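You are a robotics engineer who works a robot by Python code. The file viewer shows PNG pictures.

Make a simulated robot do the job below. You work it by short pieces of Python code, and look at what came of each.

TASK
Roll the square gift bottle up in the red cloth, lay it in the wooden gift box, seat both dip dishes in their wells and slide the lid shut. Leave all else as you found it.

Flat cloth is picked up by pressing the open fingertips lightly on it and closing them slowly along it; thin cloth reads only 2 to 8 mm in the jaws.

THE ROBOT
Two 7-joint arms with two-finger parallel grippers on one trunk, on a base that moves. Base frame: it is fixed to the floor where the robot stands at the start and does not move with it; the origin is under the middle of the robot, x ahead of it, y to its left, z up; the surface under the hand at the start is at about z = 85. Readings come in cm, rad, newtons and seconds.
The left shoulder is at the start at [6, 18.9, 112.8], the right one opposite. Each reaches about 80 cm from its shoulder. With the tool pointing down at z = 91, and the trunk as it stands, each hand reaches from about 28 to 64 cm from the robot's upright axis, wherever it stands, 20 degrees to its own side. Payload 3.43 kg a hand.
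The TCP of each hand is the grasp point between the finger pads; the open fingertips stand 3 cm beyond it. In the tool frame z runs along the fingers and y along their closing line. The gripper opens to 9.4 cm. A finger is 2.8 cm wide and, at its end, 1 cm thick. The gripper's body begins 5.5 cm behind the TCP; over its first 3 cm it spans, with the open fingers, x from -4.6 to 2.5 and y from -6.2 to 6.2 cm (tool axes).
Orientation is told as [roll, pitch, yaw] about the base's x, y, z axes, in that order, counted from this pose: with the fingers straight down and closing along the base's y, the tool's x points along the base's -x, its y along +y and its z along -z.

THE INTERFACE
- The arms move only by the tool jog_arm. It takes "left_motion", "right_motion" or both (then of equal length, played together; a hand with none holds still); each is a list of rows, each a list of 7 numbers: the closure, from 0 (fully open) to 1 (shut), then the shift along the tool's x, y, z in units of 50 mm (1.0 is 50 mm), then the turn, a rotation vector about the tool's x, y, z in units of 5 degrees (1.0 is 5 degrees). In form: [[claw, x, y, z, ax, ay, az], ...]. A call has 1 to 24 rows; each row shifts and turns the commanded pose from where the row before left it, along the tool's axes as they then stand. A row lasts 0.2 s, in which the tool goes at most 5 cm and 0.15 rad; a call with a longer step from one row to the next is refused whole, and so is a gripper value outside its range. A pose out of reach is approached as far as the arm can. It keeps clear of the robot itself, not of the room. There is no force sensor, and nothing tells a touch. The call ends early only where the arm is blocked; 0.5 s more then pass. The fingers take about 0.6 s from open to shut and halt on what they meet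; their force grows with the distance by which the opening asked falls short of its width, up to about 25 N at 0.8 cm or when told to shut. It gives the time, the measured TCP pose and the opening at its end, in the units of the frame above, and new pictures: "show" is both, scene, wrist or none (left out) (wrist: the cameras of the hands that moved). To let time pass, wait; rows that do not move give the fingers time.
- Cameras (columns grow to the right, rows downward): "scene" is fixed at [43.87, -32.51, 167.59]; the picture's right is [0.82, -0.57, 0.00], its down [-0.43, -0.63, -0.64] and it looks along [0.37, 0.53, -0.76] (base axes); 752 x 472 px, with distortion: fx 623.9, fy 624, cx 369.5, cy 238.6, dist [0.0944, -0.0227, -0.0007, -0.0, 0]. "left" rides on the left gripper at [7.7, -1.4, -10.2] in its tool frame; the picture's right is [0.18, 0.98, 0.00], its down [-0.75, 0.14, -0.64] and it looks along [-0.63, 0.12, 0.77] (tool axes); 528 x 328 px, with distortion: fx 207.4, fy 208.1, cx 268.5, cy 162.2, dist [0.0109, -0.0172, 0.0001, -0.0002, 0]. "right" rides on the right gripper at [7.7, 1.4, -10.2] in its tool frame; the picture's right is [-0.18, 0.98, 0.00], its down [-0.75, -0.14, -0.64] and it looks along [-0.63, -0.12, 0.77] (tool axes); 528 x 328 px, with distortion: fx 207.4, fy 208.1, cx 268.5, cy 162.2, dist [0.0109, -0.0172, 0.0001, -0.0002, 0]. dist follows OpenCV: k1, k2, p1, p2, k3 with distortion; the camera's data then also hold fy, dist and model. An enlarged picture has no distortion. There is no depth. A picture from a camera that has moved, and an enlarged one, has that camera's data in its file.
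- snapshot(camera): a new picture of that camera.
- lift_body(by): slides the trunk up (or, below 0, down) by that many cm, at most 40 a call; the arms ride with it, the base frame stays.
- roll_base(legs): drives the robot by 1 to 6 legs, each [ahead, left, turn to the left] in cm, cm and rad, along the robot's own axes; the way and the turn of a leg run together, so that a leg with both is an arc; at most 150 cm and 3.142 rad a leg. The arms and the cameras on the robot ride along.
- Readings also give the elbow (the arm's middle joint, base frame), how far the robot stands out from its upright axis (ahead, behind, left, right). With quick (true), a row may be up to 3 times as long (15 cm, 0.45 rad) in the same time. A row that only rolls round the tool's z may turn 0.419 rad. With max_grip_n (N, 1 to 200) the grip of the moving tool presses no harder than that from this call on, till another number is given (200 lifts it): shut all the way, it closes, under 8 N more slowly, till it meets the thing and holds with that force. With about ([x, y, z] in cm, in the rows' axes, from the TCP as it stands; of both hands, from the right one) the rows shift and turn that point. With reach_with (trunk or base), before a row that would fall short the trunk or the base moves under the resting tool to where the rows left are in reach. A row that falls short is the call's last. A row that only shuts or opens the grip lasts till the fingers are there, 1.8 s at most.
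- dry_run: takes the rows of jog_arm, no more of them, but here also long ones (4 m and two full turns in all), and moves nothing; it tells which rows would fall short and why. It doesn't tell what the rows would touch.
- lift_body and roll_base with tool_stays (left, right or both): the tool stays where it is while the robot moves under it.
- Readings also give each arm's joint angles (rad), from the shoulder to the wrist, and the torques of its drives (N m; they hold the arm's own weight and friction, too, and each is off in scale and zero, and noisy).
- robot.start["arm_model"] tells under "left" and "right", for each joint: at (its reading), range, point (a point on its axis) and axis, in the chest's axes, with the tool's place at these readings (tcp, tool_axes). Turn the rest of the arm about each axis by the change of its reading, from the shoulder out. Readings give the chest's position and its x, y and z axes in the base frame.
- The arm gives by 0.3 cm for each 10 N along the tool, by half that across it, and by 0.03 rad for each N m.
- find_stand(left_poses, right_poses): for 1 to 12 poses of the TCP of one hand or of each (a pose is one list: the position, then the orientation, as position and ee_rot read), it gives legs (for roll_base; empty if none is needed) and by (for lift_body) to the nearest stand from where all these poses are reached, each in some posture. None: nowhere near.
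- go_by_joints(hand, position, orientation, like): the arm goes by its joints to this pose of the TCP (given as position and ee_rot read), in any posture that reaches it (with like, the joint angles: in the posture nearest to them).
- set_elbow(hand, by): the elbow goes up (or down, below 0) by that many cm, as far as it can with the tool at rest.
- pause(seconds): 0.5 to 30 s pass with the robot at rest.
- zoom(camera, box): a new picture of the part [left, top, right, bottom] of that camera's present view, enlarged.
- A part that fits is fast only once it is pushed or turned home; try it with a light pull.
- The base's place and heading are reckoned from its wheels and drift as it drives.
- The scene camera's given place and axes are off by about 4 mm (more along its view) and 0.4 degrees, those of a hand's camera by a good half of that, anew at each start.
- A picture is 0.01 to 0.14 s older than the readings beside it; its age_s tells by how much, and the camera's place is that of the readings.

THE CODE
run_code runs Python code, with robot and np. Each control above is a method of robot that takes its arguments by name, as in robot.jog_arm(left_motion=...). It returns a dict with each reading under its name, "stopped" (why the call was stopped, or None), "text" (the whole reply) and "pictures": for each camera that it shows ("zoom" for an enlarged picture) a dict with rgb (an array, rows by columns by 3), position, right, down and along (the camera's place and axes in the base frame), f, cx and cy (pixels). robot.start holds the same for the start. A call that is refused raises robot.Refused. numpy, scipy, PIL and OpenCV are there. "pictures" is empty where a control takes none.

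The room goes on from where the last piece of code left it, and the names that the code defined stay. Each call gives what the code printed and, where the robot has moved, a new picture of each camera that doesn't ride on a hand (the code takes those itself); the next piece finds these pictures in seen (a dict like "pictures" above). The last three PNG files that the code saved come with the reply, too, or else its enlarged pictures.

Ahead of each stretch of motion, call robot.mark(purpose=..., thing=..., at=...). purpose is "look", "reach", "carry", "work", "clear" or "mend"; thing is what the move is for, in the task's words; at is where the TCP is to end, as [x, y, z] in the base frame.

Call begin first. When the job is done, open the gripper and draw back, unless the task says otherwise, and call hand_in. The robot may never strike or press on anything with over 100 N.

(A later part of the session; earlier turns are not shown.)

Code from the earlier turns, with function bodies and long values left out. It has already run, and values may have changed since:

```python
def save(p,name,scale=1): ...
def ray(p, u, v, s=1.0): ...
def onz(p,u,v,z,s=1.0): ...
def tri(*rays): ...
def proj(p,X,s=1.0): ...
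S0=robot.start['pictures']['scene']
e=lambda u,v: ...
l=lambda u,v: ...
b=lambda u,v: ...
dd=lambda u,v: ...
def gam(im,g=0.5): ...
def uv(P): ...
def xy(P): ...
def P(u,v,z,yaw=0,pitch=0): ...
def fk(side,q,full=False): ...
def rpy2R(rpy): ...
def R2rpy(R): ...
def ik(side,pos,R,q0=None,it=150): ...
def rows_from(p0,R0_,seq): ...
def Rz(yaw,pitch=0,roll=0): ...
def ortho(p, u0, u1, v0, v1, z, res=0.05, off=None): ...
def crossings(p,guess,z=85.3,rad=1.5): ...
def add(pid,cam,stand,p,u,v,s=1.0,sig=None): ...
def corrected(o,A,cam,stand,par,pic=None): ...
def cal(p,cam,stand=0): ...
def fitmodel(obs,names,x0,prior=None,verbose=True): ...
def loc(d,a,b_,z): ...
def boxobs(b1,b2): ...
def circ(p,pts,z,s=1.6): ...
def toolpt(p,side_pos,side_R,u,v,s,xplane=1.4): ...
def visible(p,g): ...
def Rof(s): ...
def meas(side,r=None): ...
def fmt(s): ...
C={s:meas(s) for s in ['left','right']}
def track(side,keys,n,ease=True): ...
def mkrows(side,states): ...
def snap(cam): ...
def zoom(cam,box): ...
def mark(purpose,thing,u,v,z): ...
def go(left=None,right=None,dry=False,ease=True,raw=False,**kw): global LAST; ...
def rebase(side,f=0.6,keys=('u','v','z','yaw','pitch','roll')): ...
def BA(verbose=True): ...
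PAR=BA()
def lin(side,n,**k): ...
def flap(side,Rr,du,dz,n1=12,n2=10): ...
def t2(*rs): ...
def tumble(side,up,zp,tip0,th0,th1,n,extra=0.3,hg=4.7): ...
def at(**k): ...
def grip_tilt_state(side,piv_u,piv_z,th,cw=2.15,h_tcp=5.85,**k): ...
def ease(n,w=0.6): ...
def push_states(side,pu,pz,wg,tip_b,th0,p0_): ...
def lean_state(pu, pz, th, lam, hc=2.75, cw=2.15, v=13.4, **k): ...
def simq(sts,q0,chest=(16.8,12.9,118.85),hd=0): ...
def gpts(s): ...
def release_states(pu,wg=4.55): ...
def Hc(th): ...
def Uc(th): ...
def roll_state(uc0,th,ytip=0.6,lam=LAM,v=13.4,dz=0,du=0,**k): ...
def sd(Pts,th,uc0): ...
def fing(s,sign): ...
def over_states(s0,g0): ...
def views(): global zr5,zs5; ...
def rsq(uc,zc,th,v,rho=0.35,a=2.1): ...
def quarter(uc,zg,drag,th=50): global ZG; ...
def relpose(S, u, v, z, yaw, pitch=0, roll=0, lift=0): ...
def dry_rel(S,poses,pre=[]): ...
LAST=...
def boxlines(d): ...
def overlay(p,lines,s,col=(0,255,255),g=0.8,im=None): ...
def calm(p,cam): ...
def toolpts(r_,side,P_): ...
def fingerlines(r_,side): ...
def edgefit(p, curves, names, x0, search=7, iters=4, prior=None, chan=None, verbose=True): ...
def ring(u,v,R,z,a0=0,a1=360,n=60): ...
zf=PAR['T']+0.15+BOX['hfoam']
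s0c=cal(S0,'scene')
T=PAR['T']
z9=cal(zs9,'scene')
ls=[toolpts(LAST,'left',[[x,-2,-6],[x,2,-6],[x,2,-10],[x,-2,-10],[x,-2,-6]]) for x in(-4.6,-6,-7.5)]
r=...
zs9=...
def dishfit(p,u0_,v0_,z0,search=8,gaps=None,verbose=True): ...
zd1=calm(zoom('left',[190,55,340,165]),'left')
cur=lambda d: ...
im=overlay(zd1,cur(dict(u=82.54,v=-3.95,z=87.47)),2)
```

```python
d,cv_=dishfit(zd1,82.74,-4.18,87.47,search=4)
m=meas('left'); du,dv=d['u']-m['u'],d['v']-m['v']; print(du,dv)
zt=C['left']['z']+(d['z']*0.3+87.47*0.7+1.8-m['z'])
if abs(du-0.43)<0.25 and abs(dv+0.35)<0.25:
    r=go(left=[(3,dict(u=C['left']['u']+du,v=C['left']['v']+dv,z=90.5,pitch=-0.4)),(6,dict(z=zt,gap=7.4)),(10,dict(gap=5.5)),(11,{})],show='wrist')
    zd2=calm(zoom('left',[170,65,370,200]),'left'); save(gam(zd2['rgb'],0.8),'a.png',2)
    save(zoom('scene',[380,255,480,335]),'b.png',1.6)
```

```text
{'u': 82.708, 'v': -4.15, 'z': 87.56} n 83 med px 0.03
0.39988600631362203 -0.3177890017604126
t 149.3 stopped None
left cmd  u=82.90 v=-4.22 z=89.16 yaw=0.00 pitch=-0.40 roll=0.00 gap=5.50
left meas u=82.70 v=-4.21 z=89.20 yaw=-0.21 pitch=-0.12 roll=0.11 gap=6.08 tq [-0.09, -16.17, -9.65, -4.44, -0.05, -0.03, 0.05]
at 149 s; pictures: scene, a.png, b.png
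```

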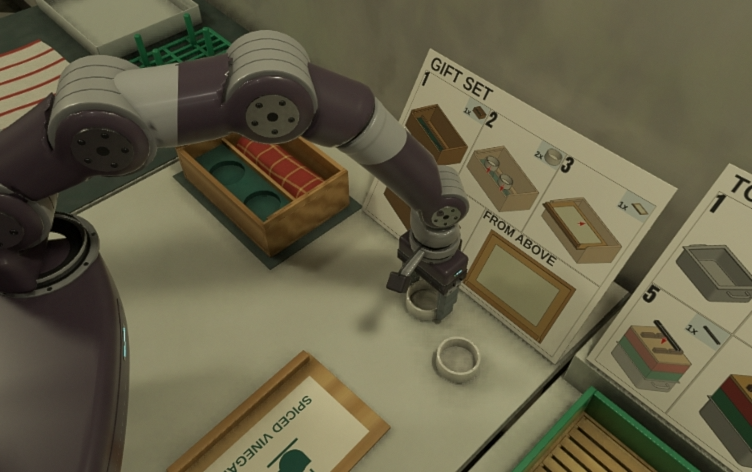

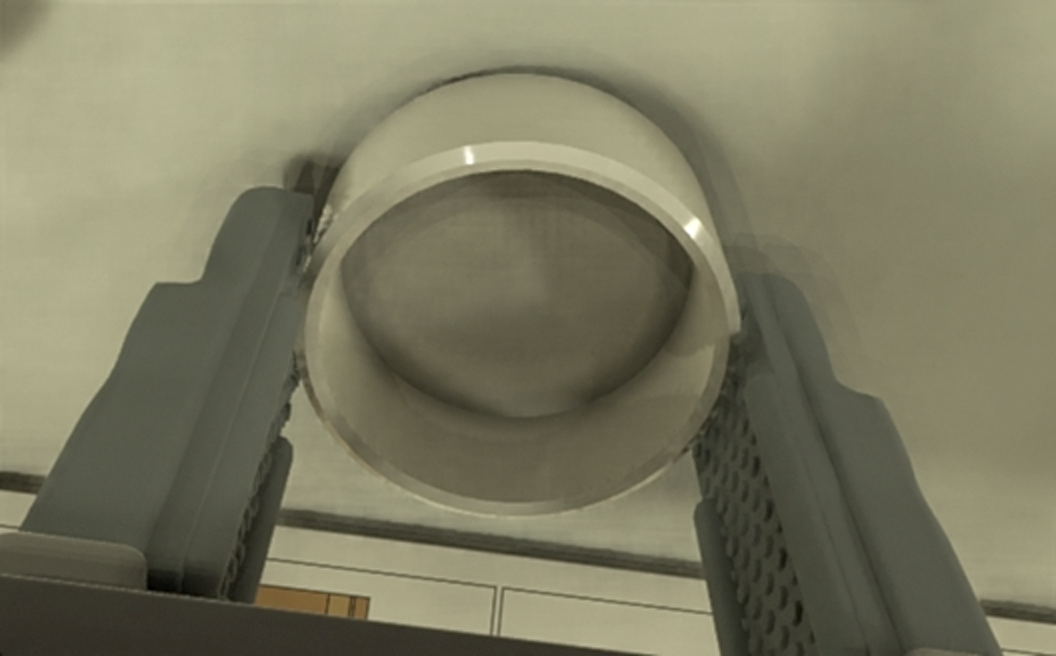

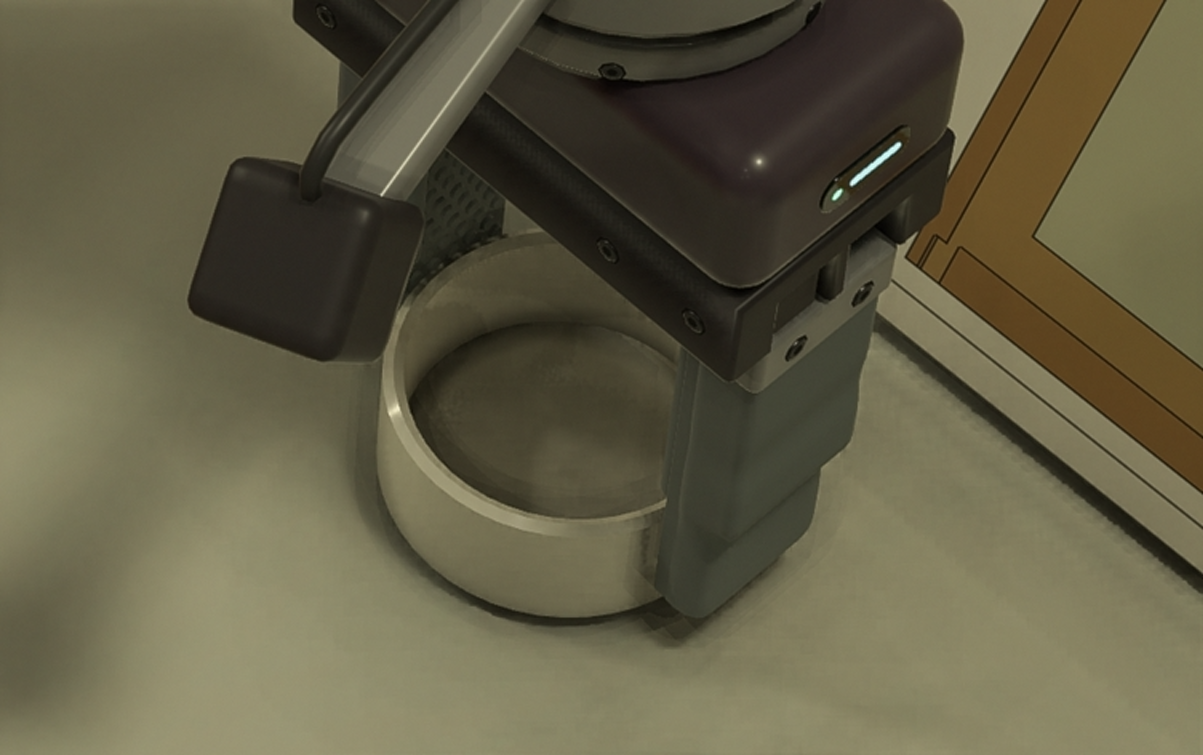

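```python
ZGRAB=dict(C['left']); MGRAB=meas('left')
mark('carry','dip dish',74.85,38.3,91.85)
r=go(left=[(4,dict(u=82,v=-2.5,z=94.0)),(9,dict(u=78,v=12,z=99.6)),(16,dict(u=75.2,v=35.5,z=99.4)),(20,dict(u=75.0,v=38.3,z=96.6))],show='wrist')
if r:
    zd3=calm(zoom('left',[170,30,370,200]),'left'); m=meas('left')
    im=overlay(zd3,[ring(74.87,38.3,3.19,zf),ring(m['u'],m['v'],2.745,m['z']-1.68),ring(m['u'],m['v'],3.1,m['z']-1.68)],2.4); save(im,'a.png'); save(gam(zd3['rgb'],0.6),'b.png',2.4)
    zs10=cal(zoom('scene',[175,105,295,200]),'scene'); save(gam(zs10['rgb'],0.7),'c.png',1.6)
```

```text
t 154.4 stopped None
left cmd  u=75.00 v=38.30 z=96.60 yaw=0.00 pitch=-0.40 roll=0.00 gap=5.50
left meas u=74.99 v=38.17 z=96.61 yaw=-0.21 pitch=-0.11 roll=-0.00 gap=6.08 tq [-0.14, -11.51, -8.55, -3.74, 0.09, 0.05, -0.02]
at 154 s; pictures: scene, a.png, b.png, c.png
```

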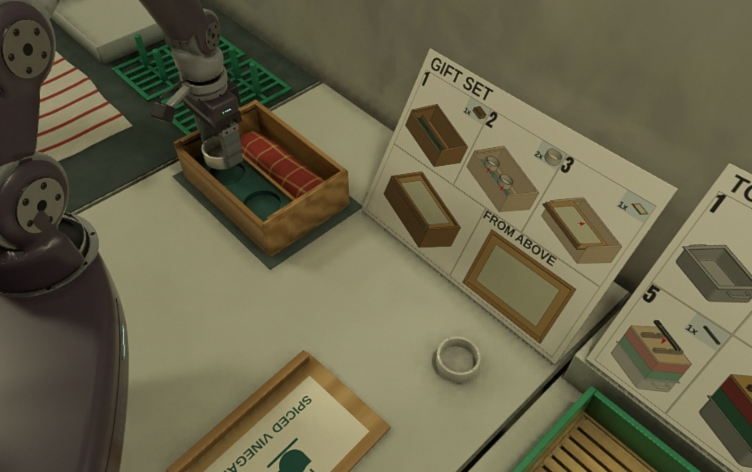

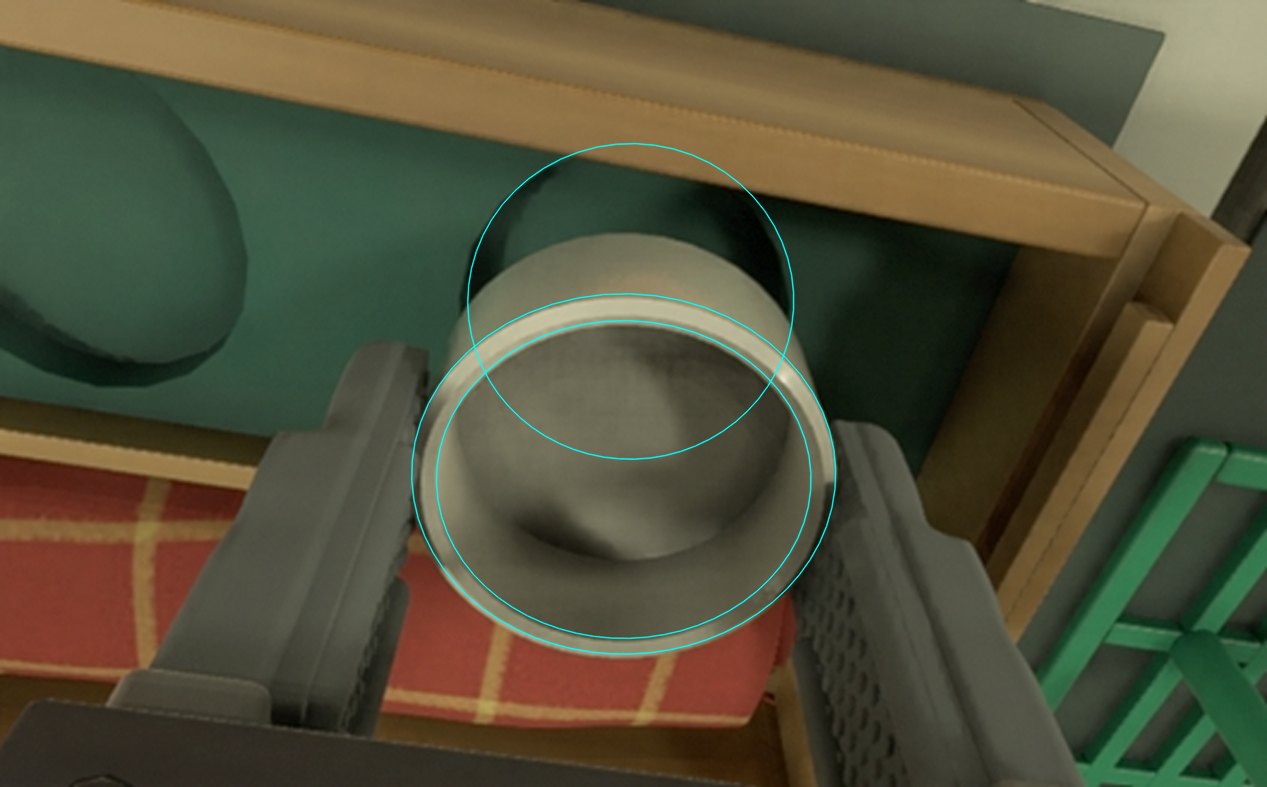

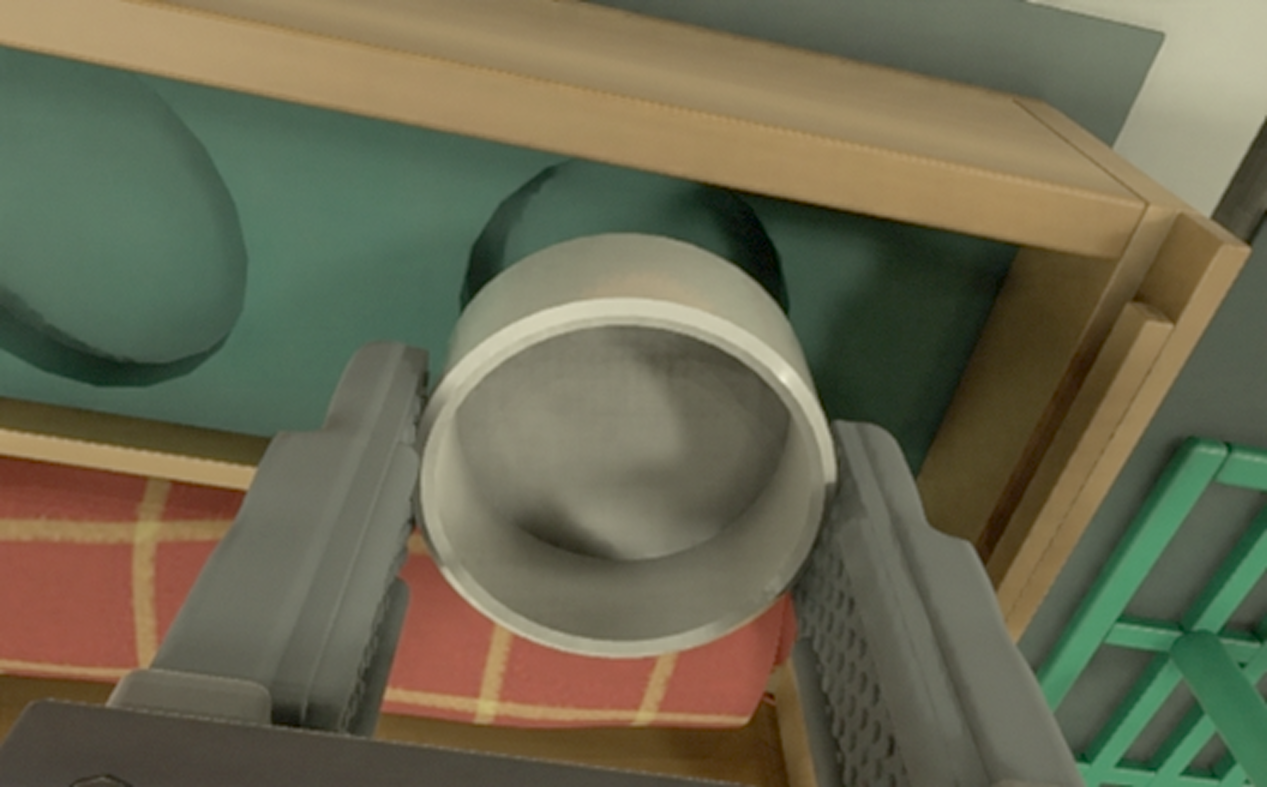

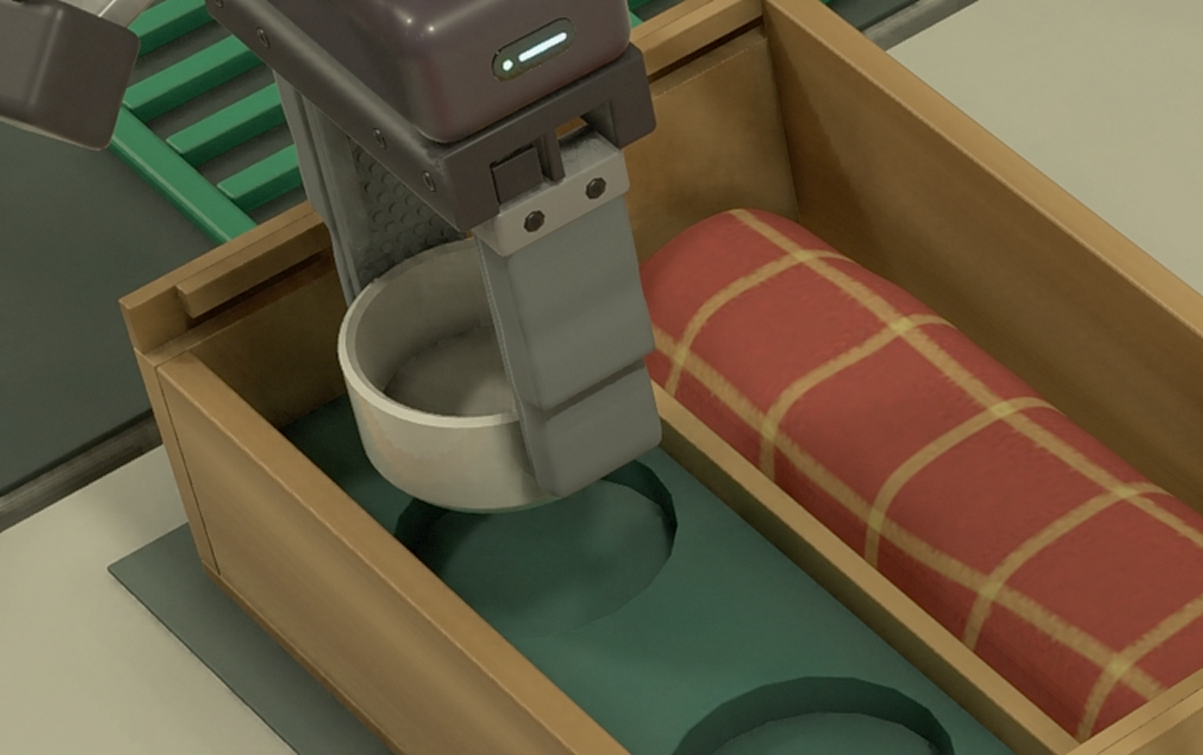

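```python
pl=snap('left'); save(gam(pl['rgb'],0.8),'a_l.png',2)
zd=zoom('left',[160,30,380,200]); zc=calm(zd,'left')
m=meas('left'); print(fmt(m))
lines=[ring(m['u'],m['v'],3.1,m['z']-1.68),ring(75.0,38.17,3.19,zf)]
im=overlay(zc,lines,1.5); save(im,'a_z.png')
ps=snap('scene'); save(ps,'a_s.png',1.5)
```

```text
u=74.99 v=38.17 z=96.61 yaw=-0.21 pitch=-0.11 roll=-0.00 gap=6.08
at 154 s; pictures: a_l.png, a_z.png, a_s.png
```

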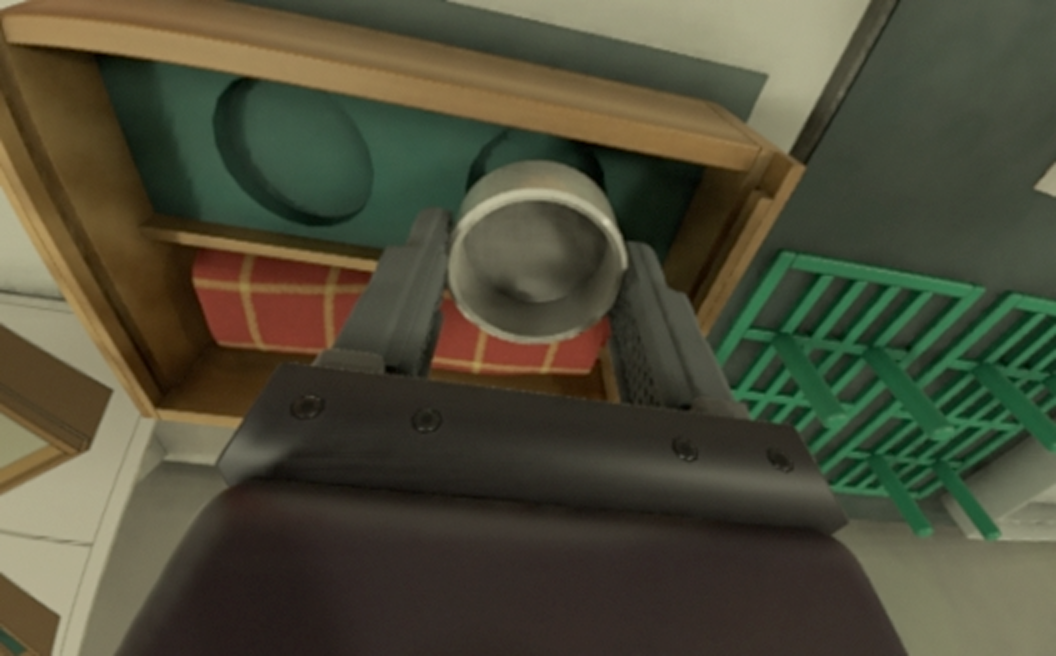

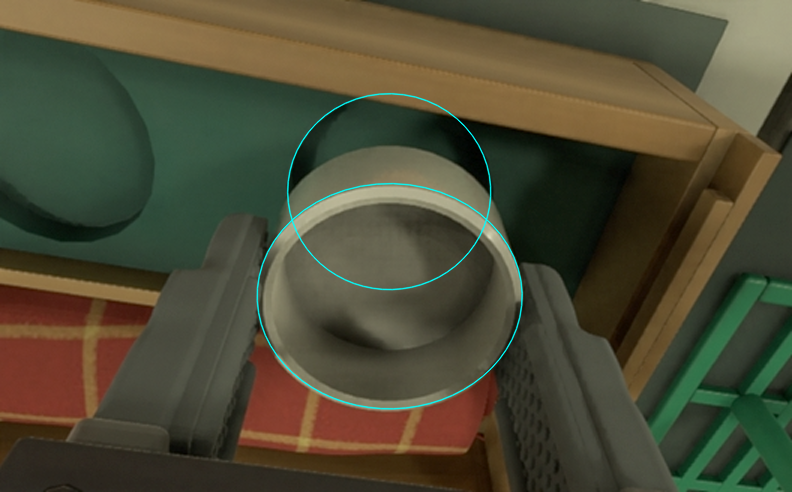

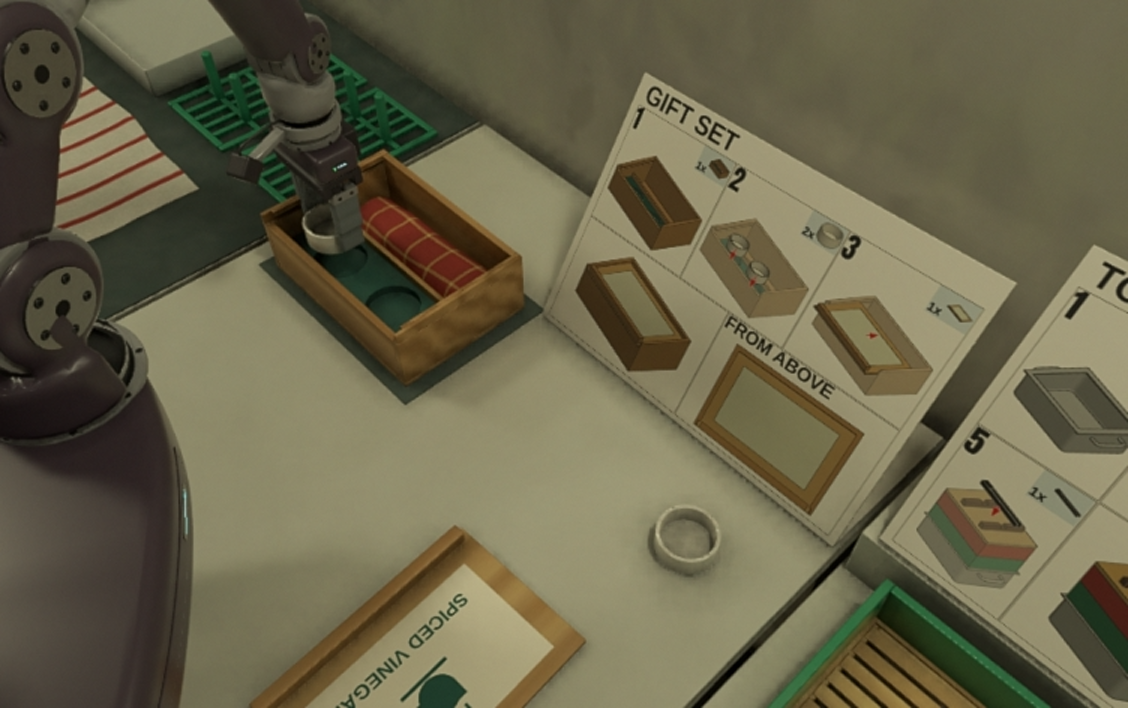

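```python
zw=zoom('left',[90,20,330,170]); zwc=calm(zw,'left')
print(zw['rgb'].shape)
def cur(d):
    return [ring(d['u']+0.07,d['v']-10.35,3.19,d['z'],-130,130,60), ring(d['u'],d['v'],3.19,d['z'],100,135,14), ring(d['u'],d['v'],3.19,d['z'],-135,-100,14)]
dw=edgefit(zwc,cur,['u','v','z'],[75.0,38.17,zf],search=5)
dw2=edgefit(zwc,lambda d:cur(dict(d,z=88.72)),['u','v'],[75.0,38.17],search=5)
im=overlay(zwc,cur(dw),1.6,g=0.6); save(im,'a_w.png')
dd,cv_=dishfit(zc,m['u'],m['v'],m['z']-1.68,search=5)
```

```text
(328, 528, 3)
{'u': 74.901, 'v': 38.181, 'z': 88.849} n 87 med px 0.27
{'u': 74.958, 'v': 38.147} n 86 med px 0.75
{'u': 75.031, 'v': 38.168, 'z': 94.977} n 95 med px 0.21
at 154 s; pictures: a_w.png
```

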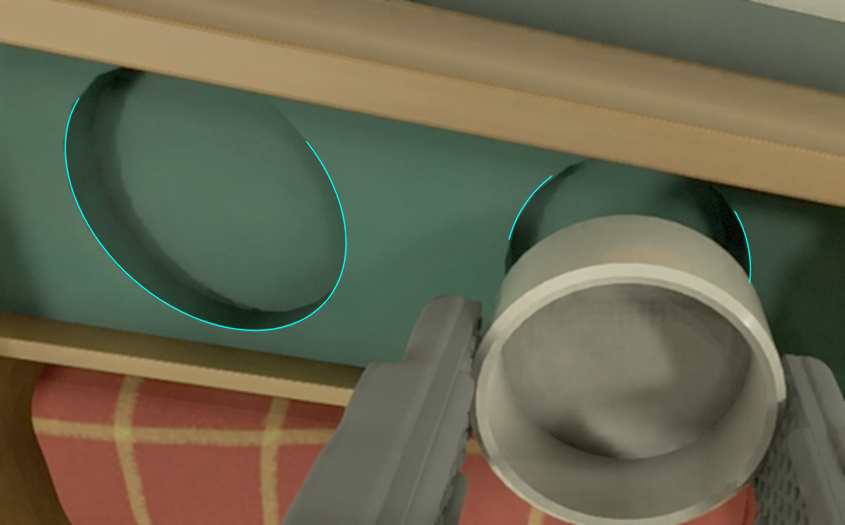

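```python
def cur2(d):
    return [ring(d['u2'],d['v2'],3.19,d['z'],-130,130,60), ring(d['u'],d['v'],3.19,d['z'],95,145,20), ring(d['u'],d['v'],3.19,d['z'],-140,-95,20)]
dw3=edgefit(zwc,cur2,['u','v','u2','v2','z'],[74.9,38.18,74.97,27.83,88.85],search=4)
zw2=zoom('left',[215,50,325,120]); zw2c=calm(zw2,'left')
c3=lambda d:[ring(d['u'],d['v'],3.19,dw3['z'],95,145,20), ring(d['u'],d['v'],3.19,dw3['z'],-140,-95,20)]
dw4=edgefit(zw2c,c3,['u','v'],[74.9,38.18],search=6)
save(overlay(zw2c,c3(dw4),1.6,g=0.6),'a_w.png')
```

```text
{'u': 74.95, 'v': 38.191, 'u2': 74.948, 'v2': 27.835, 'z': 88.865} n 97 med px 0.25
{'u': 74.961, 'v': 38.198} n 39 med px 0.5
at 154 s; pictures: a_w.png
```

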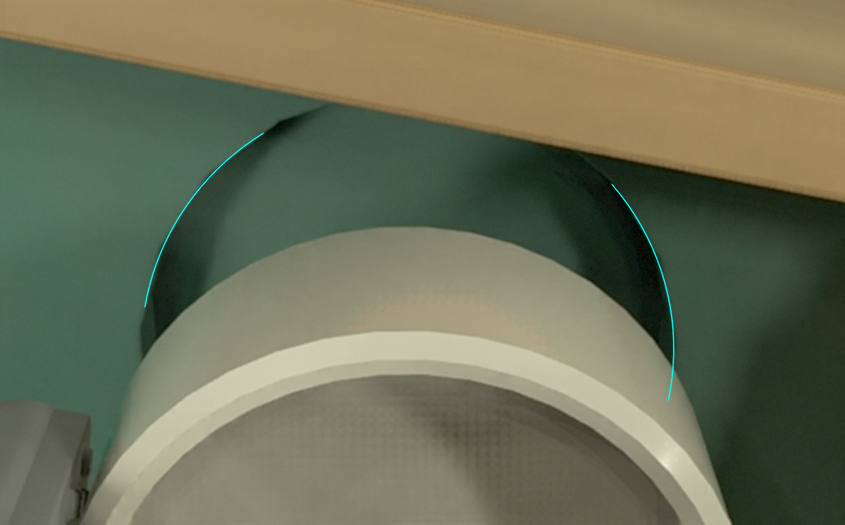

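```python
mark('carry','dip dish',74.92,38.32,91.9)
r=go(left=[(4,dict(u=74.92,v=38.32,z=93.55))])
m=meas('left')
zd=zoom('left',[160,30,380,200]); zc=calm(zd,'left')
dd,cv_=dishfit(zc,m['u'],m['v'],m['z']-1.63,search=5)
zw=zoom('left',[60,20,330,190]); zwc=calm(zw,'left')
lines=[ring(74.95,38.19,3.19,88.86),ring(74.95,27.835,3.19,88.86),ring(dd['u'],dd['v'],3.1,dd['z'])]
save(overlay(zwc,lines,1.6,g=0.6),'a_w.png')
zs=zoom('scene',[180,120,290,200]); save(gam(zs['rgb'],0.7),'a_s.png',1.3)
```

```text
t 155.5 stopped None
left cmd  u=74.92 v=38.32 z=93.55 yaw=0.00 pitch=-0.40 roll=0.00 gap=5.50
left meas u=74.90 v=38.33 z=93.65 yaw=-0.21 pitch=-0.11 roll=-0.00 gap=6.08 tq [0.07, -12.56, -8.19, -2.9, -0.03, -0.04, 0.05]
{'u': 74.837, 'v': 38.414, 'z': 91.885} n 92 med px 0.24
at 156 s; pictures: scene, a_w.png, a_s.png
```

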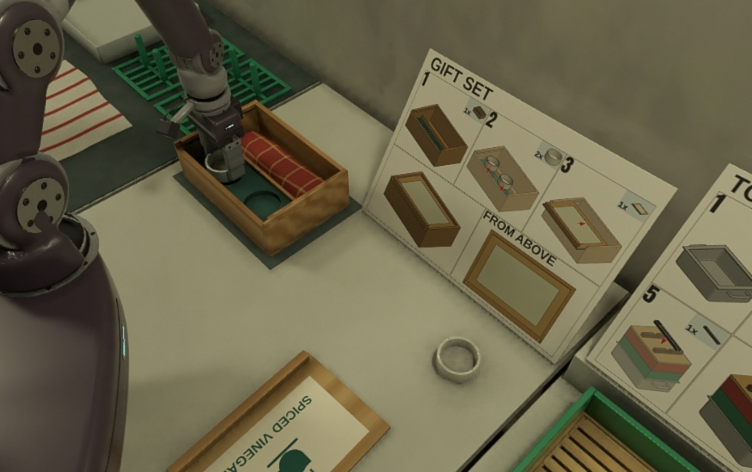

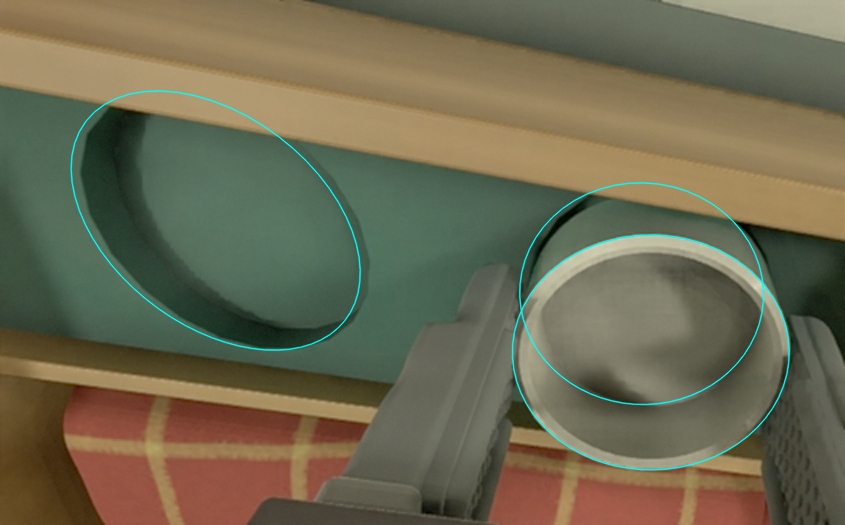

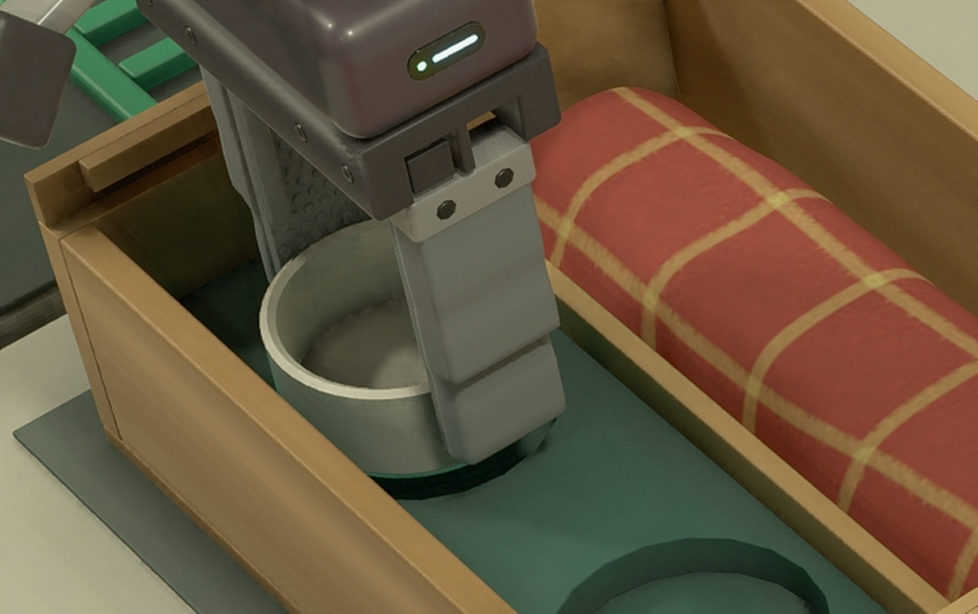

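```python
def curN(d): return [ring(d['u2'],d['v2'],3.19,d['z'],-120,120,60)]
dn=edgefit(zwc,curN,['u2','v2','z'],[74.95,28.05,88.8],search=6)
dd,cv_=dishfit(zwc,74.85,38.4,91.9,search=5)
zw2=zoom('left',[205,60,335,145]); zw2c=calm(zw2,'left')
print(zw2['position'],zw['position'])
lines=[ring(dn['u2'],dn['v2']+10.355,3.19,dn['z']),ring(dd['u'],dd['v'],3.1,dd['z']),ring(dd['u'],dd['v'],3.1,dd['z']-2.45,90,270)]
save(overlay(zw2c,lines,2,g=0.6),'a_w.png')
save(gam(zw2['rgb'],0.6),'a_w2.png',2)
```

```text
{'u2': 74.894, 'v2': 28.048, 'z': 88.836} n 60 med px 0.25
{'u': 74.845, 'v': 38.413, 'z': 91.87} n 93 med px 0.02
[ 61.41  46.02 103.74] [ 61.41  46.02 103.74]
at 156 s; pictures: a_w.png, a_w2.png
```

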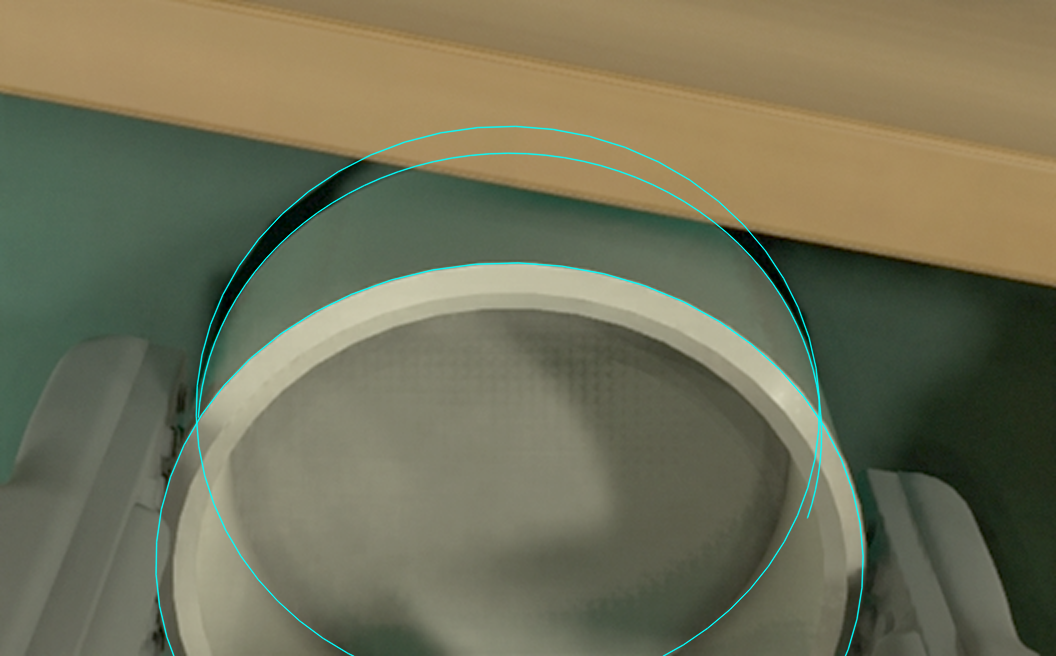

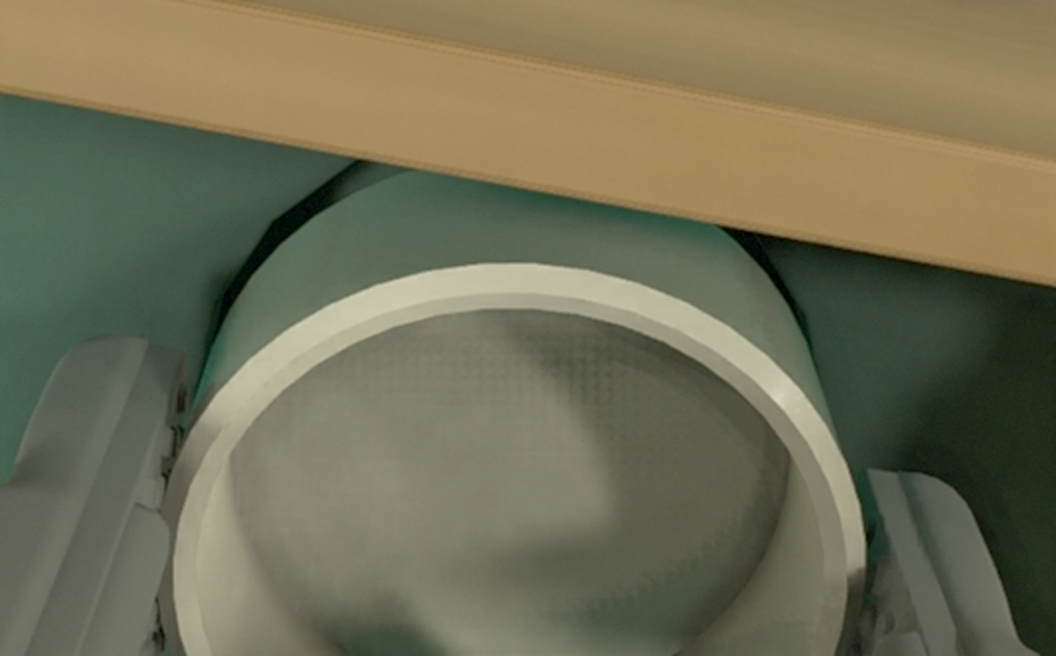

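```python
TQ0=np.array(LAST['left_joint torques'])
r=go(left=[(1,dict(u=74.96,v=38.31,z=93.25)),(6,dict(z=91.85))])
m=meas('left')
zw=zoom('left',[60,20,330,190]); zwc=calm(zw,'left')
dn=edgefit(zwc,curN,['u2','v2','z'],[74.92,27.95,88.84],search=8)
dd,cv_=dishfit(zwc,m['u'],m['v'],m['z']-1.7,search=6)
print('rim above foam',dd['z']-dn['z'],'rim below TCP',m['z']-dd['z'])
save(overlay(zwc,curN(dn)+cv_,1.6,g=0.6),'a_w.png')
zs=zoom('scene',[190,135,280,200]); save(gam(zs['rgb'],0.7),'a_s.png',1.3)
```

```text
t 156.9 stopped None
left cmd  u=74.96 v=38.31 z=91.85 yaw=0.00 pitch=-0.40 roll=0.00 gap=5.50
left meas u=74.83 v=38.32 z=92.08 yaw=-0.21 pitch=-0.11 roll=-0.00 gap=6.08 tq [-0.08, -12.35, -8.0, -2.79, 0.02, -0.09, 0.01]
{'u2': 74.728, 'v2': 27.879, 'z': 88.936} n 60 med px 0.2
{'u': 74.792, 'v': 38.208, 'z': 90.42} n 94 med px 0.17
rim above foam 1.483393119606788 rim below TCP 1.660303802491029
at 157 s; pictures: scene, a_w.png, a_s.png
```

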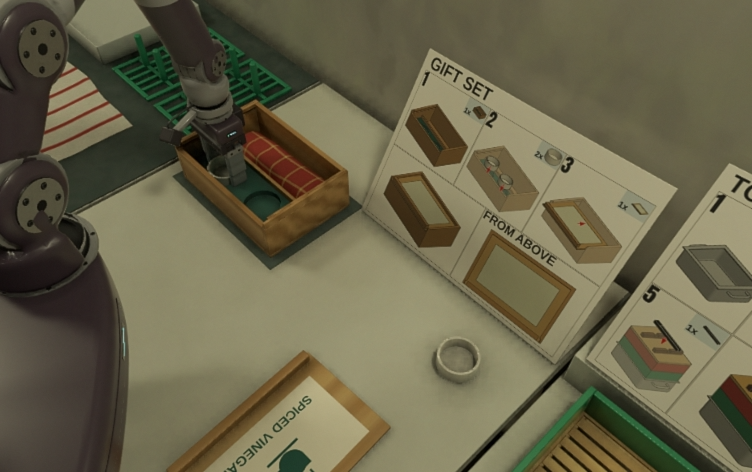

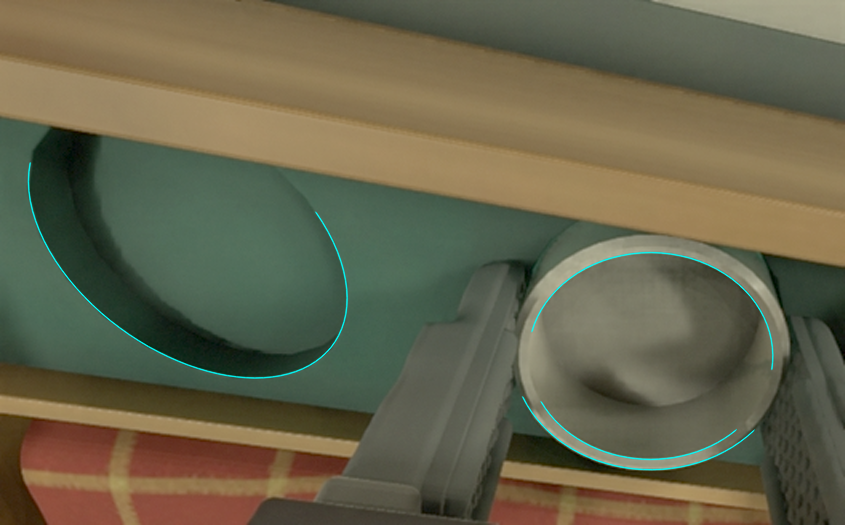

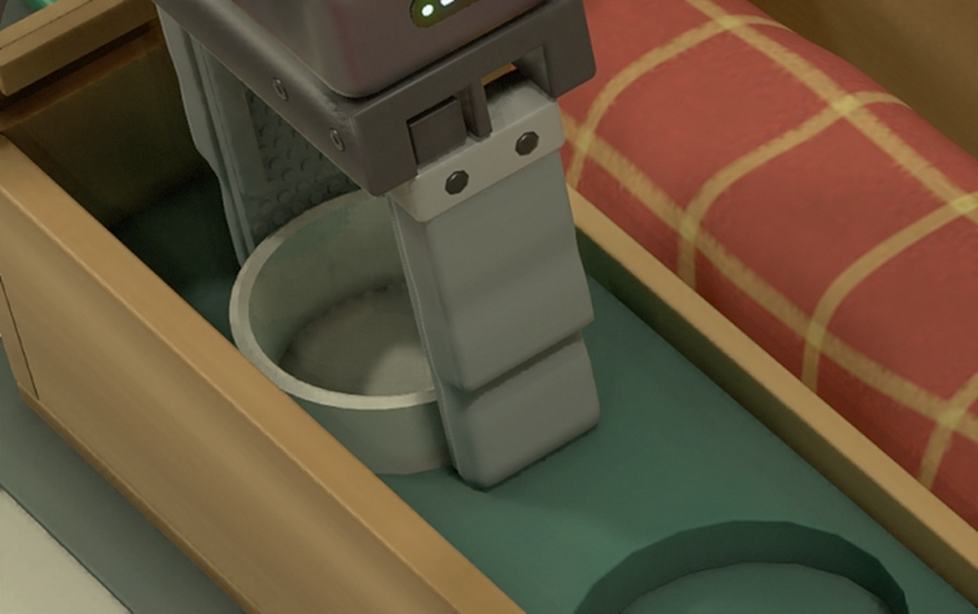

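```python
mark('work','dip dish',74.96,38.31,91.6)
r=go(left=[(2,dict(z=91.6))])
m=meas('left')
zw=zoom('left',[60,20,330,190]); zwc=calm(zw,'left')
dn=edgefit(zwc,curN,['u2','v2','z'],[74.85,27.9,88.84],search=8)
dd,cv_=dishfit(zwc,m['u'],m['v'],m['z']-1.7,search=6)
print('rim above foam',dd['z']-dn['z'],'rim below TCP',m['z']-dd['z'])
zs=zoom('scene',[205,155,265,195]); save(gam(zs['rgb'],0.7),'a_s.png',1.3)
```

```text
t 157.4 stopped None
left cmd  u=74.96 v=38.31 z=91.60 yaw=0.00 pitch=-0.40 roll=0.00 gap=5.50
left meas u=74.81 v=38.31 z=92.07 yaw=-0.21 pitch=-0.23 roll=-0.00 gap=6.08 tq [0.54, -9.15, -6.04, -2.12, 0.02, 0.11, -0.01]
{'u2': 74.733, 'v2': 27.876, 'z': 88.937} n 60 med px 0.3
{'u': 74.76, 'v': 38.203, 'z': 90.432} n 95 med px 0.16
rim above foam 1.4957370666092373 rim below TCP 1.6376128786567108
at 157 s; pictures: scene, a_s.png
```

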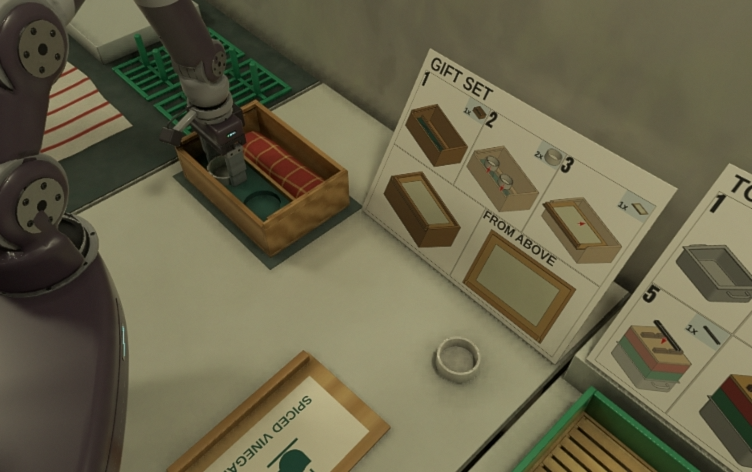

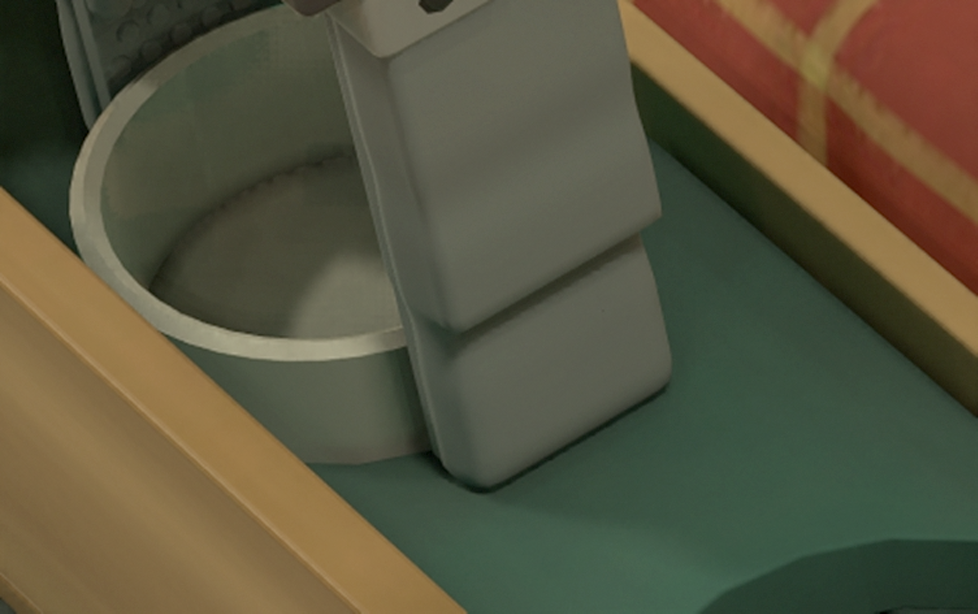

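```python
mark('clear','dip dish',75.0,38.0,98.5)
r=go(left=[(1,dict(z=91.95,gap=5.8)),(3,dict(z=92.1,gap=7.4)),(4,dict(z=92.6,gap=7.6)),(8,dict(u=75.0,v=38.0,z=98.5,gap=7.8))])
m=meas('left')
zw=zoom('left',[110,20,340,165]); zwc=calm(zw,'left')
dn=edgefit(zwc,curN,['u2','v2','z'],[74.9,27.9,88.84],search=8)
dd,cv_=dishfit(zwc,dn['u2'],dn['v2']+10.35,dn['z']+1.48,search=6)
print('rim above foam',dd['z']-dn['z'])
save(overlay(zwc,curN(dn)+cv_,1.6,g=0.6),'a_w.png')
zs=zoom('scene',[190,135,290,215]); save(gam(zs['rgb'],0.7),'a_s.png',1.3)
```

```text
t 160.0 stopped None
left cmd  u=75.00 v=38.00 z=98.50 yaw=0.00 pitch=-0.40 roll=0.00 gap=7.80
left meas u=75.06 v=37.93 z=98.46 yaw=-0.27 pitch=-0.29 roll=-0.00 gap=7.81 tq [-0.31, -11.22, -8.29, -3.96, -0.03, 0.08, 0.05]
{'u2': 74.823, 'v2': 27.838, 'z': 89.026} n 60 med px 0.21
{'u': 74.859, 'v': 38.17, 'z': 90.477} n 100 med px 0.03
rim above foam 1.4503394974538537
at 160 s; pictures: scene, a_w.png, a_s.png
```

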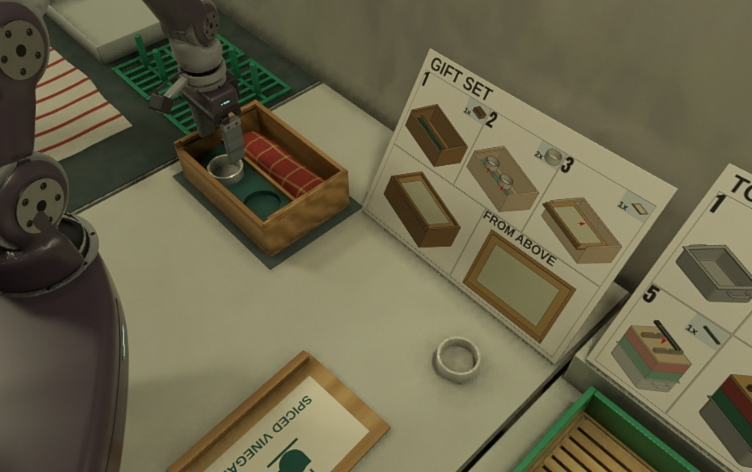

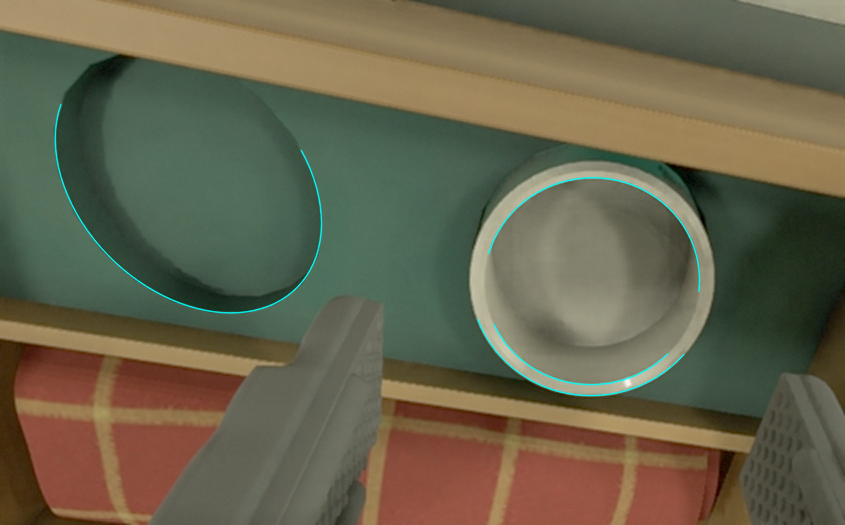

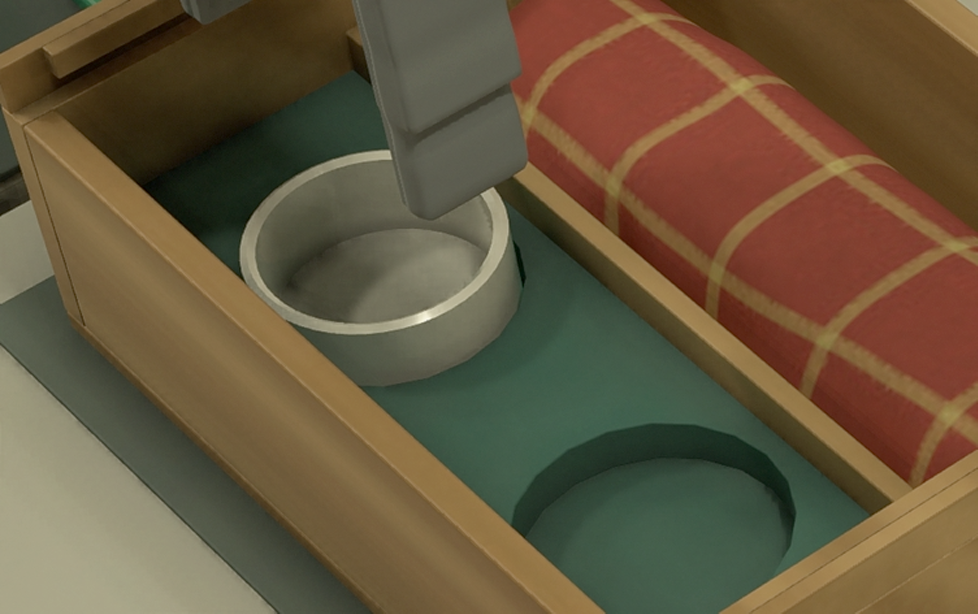

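```python
mark('reach','dip dish',78.6,-14.55,89.2)
keys=[(4,dict(u=75.6,v=25.0,z=99.0)),(9,dict(u=77.5,v=2.0,z=98.0)),(13,dict(u=78.5,v=-13.0,z=94.8)),(15,dict(u=78.6,v=-14.5,z=92.3))]
r=go(left=keys)
if r:
    m=meas('left')
    zd=zoom('left',[190,55,340,165]); zc=calm(zd,'left')
    dd,cv_=dishfit(zc,78.6,-14.55,87.55,search=12)
    save(overlay(zc,cv_,1.5),'a_z.png')
```

```text
t 164.2 stopped None
left cmd  u=78.60 v=-14.50 z=92.30 yaw=0.00 pitch=-0.40 roll=0.00 gap=7.80
left meas u=78.46 v=-14.61 z=92.42 yaw=-0.09 pitch=-0.06 roll=0.06 gap=7.81 tq [0.41, -16.67, -10.27, -5.13, -0.01, 0.04, -0.02]
{'u': 78.662, 'v': -14.624, 'z': 87.479} n 94 med px 1.0
at 164 s; pictures: scene, a_z.png
```

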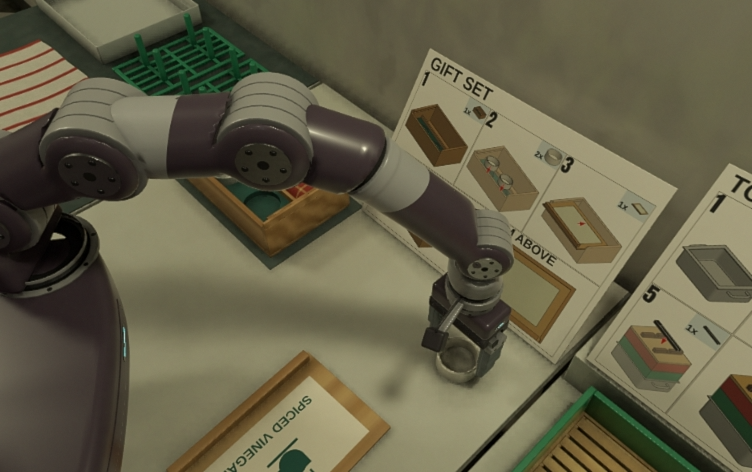

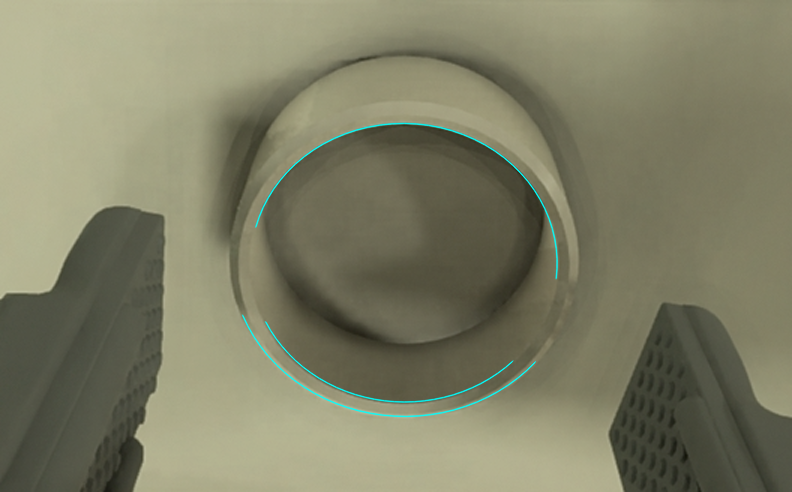

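```python
def camtool(p,side='left'):
    # tool pose implied by a hand camera's given place and axes
    sg=1 if side=='left' else -1
    A=np.array([p['right'],p['down'],p['along']],float)
    return A
Rm=rpy2R(LAST['left_ee_rot']); A=np.array([zd['right'],zd['down'],zd['along']],float)
print((A@Rm).round(3)); print(Rm.T@(np.array(zd['position'])-np.array(LAST['left_position'])))
print(uv(np.array(zd['position'])-Rm@np.array([7.7,-1.4,-10.2])))
zd2=zoom('left',[190,55,340,165]); zc2=calm(zd2,'left')
dd,cv_=dishfit(zc2,dd['u'],dd['v'],87.5,search=5)
save(overlay(zc2,cv_,1.5,g=1.0),'a_z.png')
```

```text
[[ 0.183  0.983  0.002]
 [-0.752  0.142 -0.644]
 [-0.633  0.116  0.765]]
[  7.55771932  -1.34160417 -10.18890951]
[ 78.60239506 -14.55354758  92.4091102 ]
{'u': 78.643, 'v': -14.628, 'z': 87.53} n 87 med px 0.55
at 164 s; pictures: a_z.png
```

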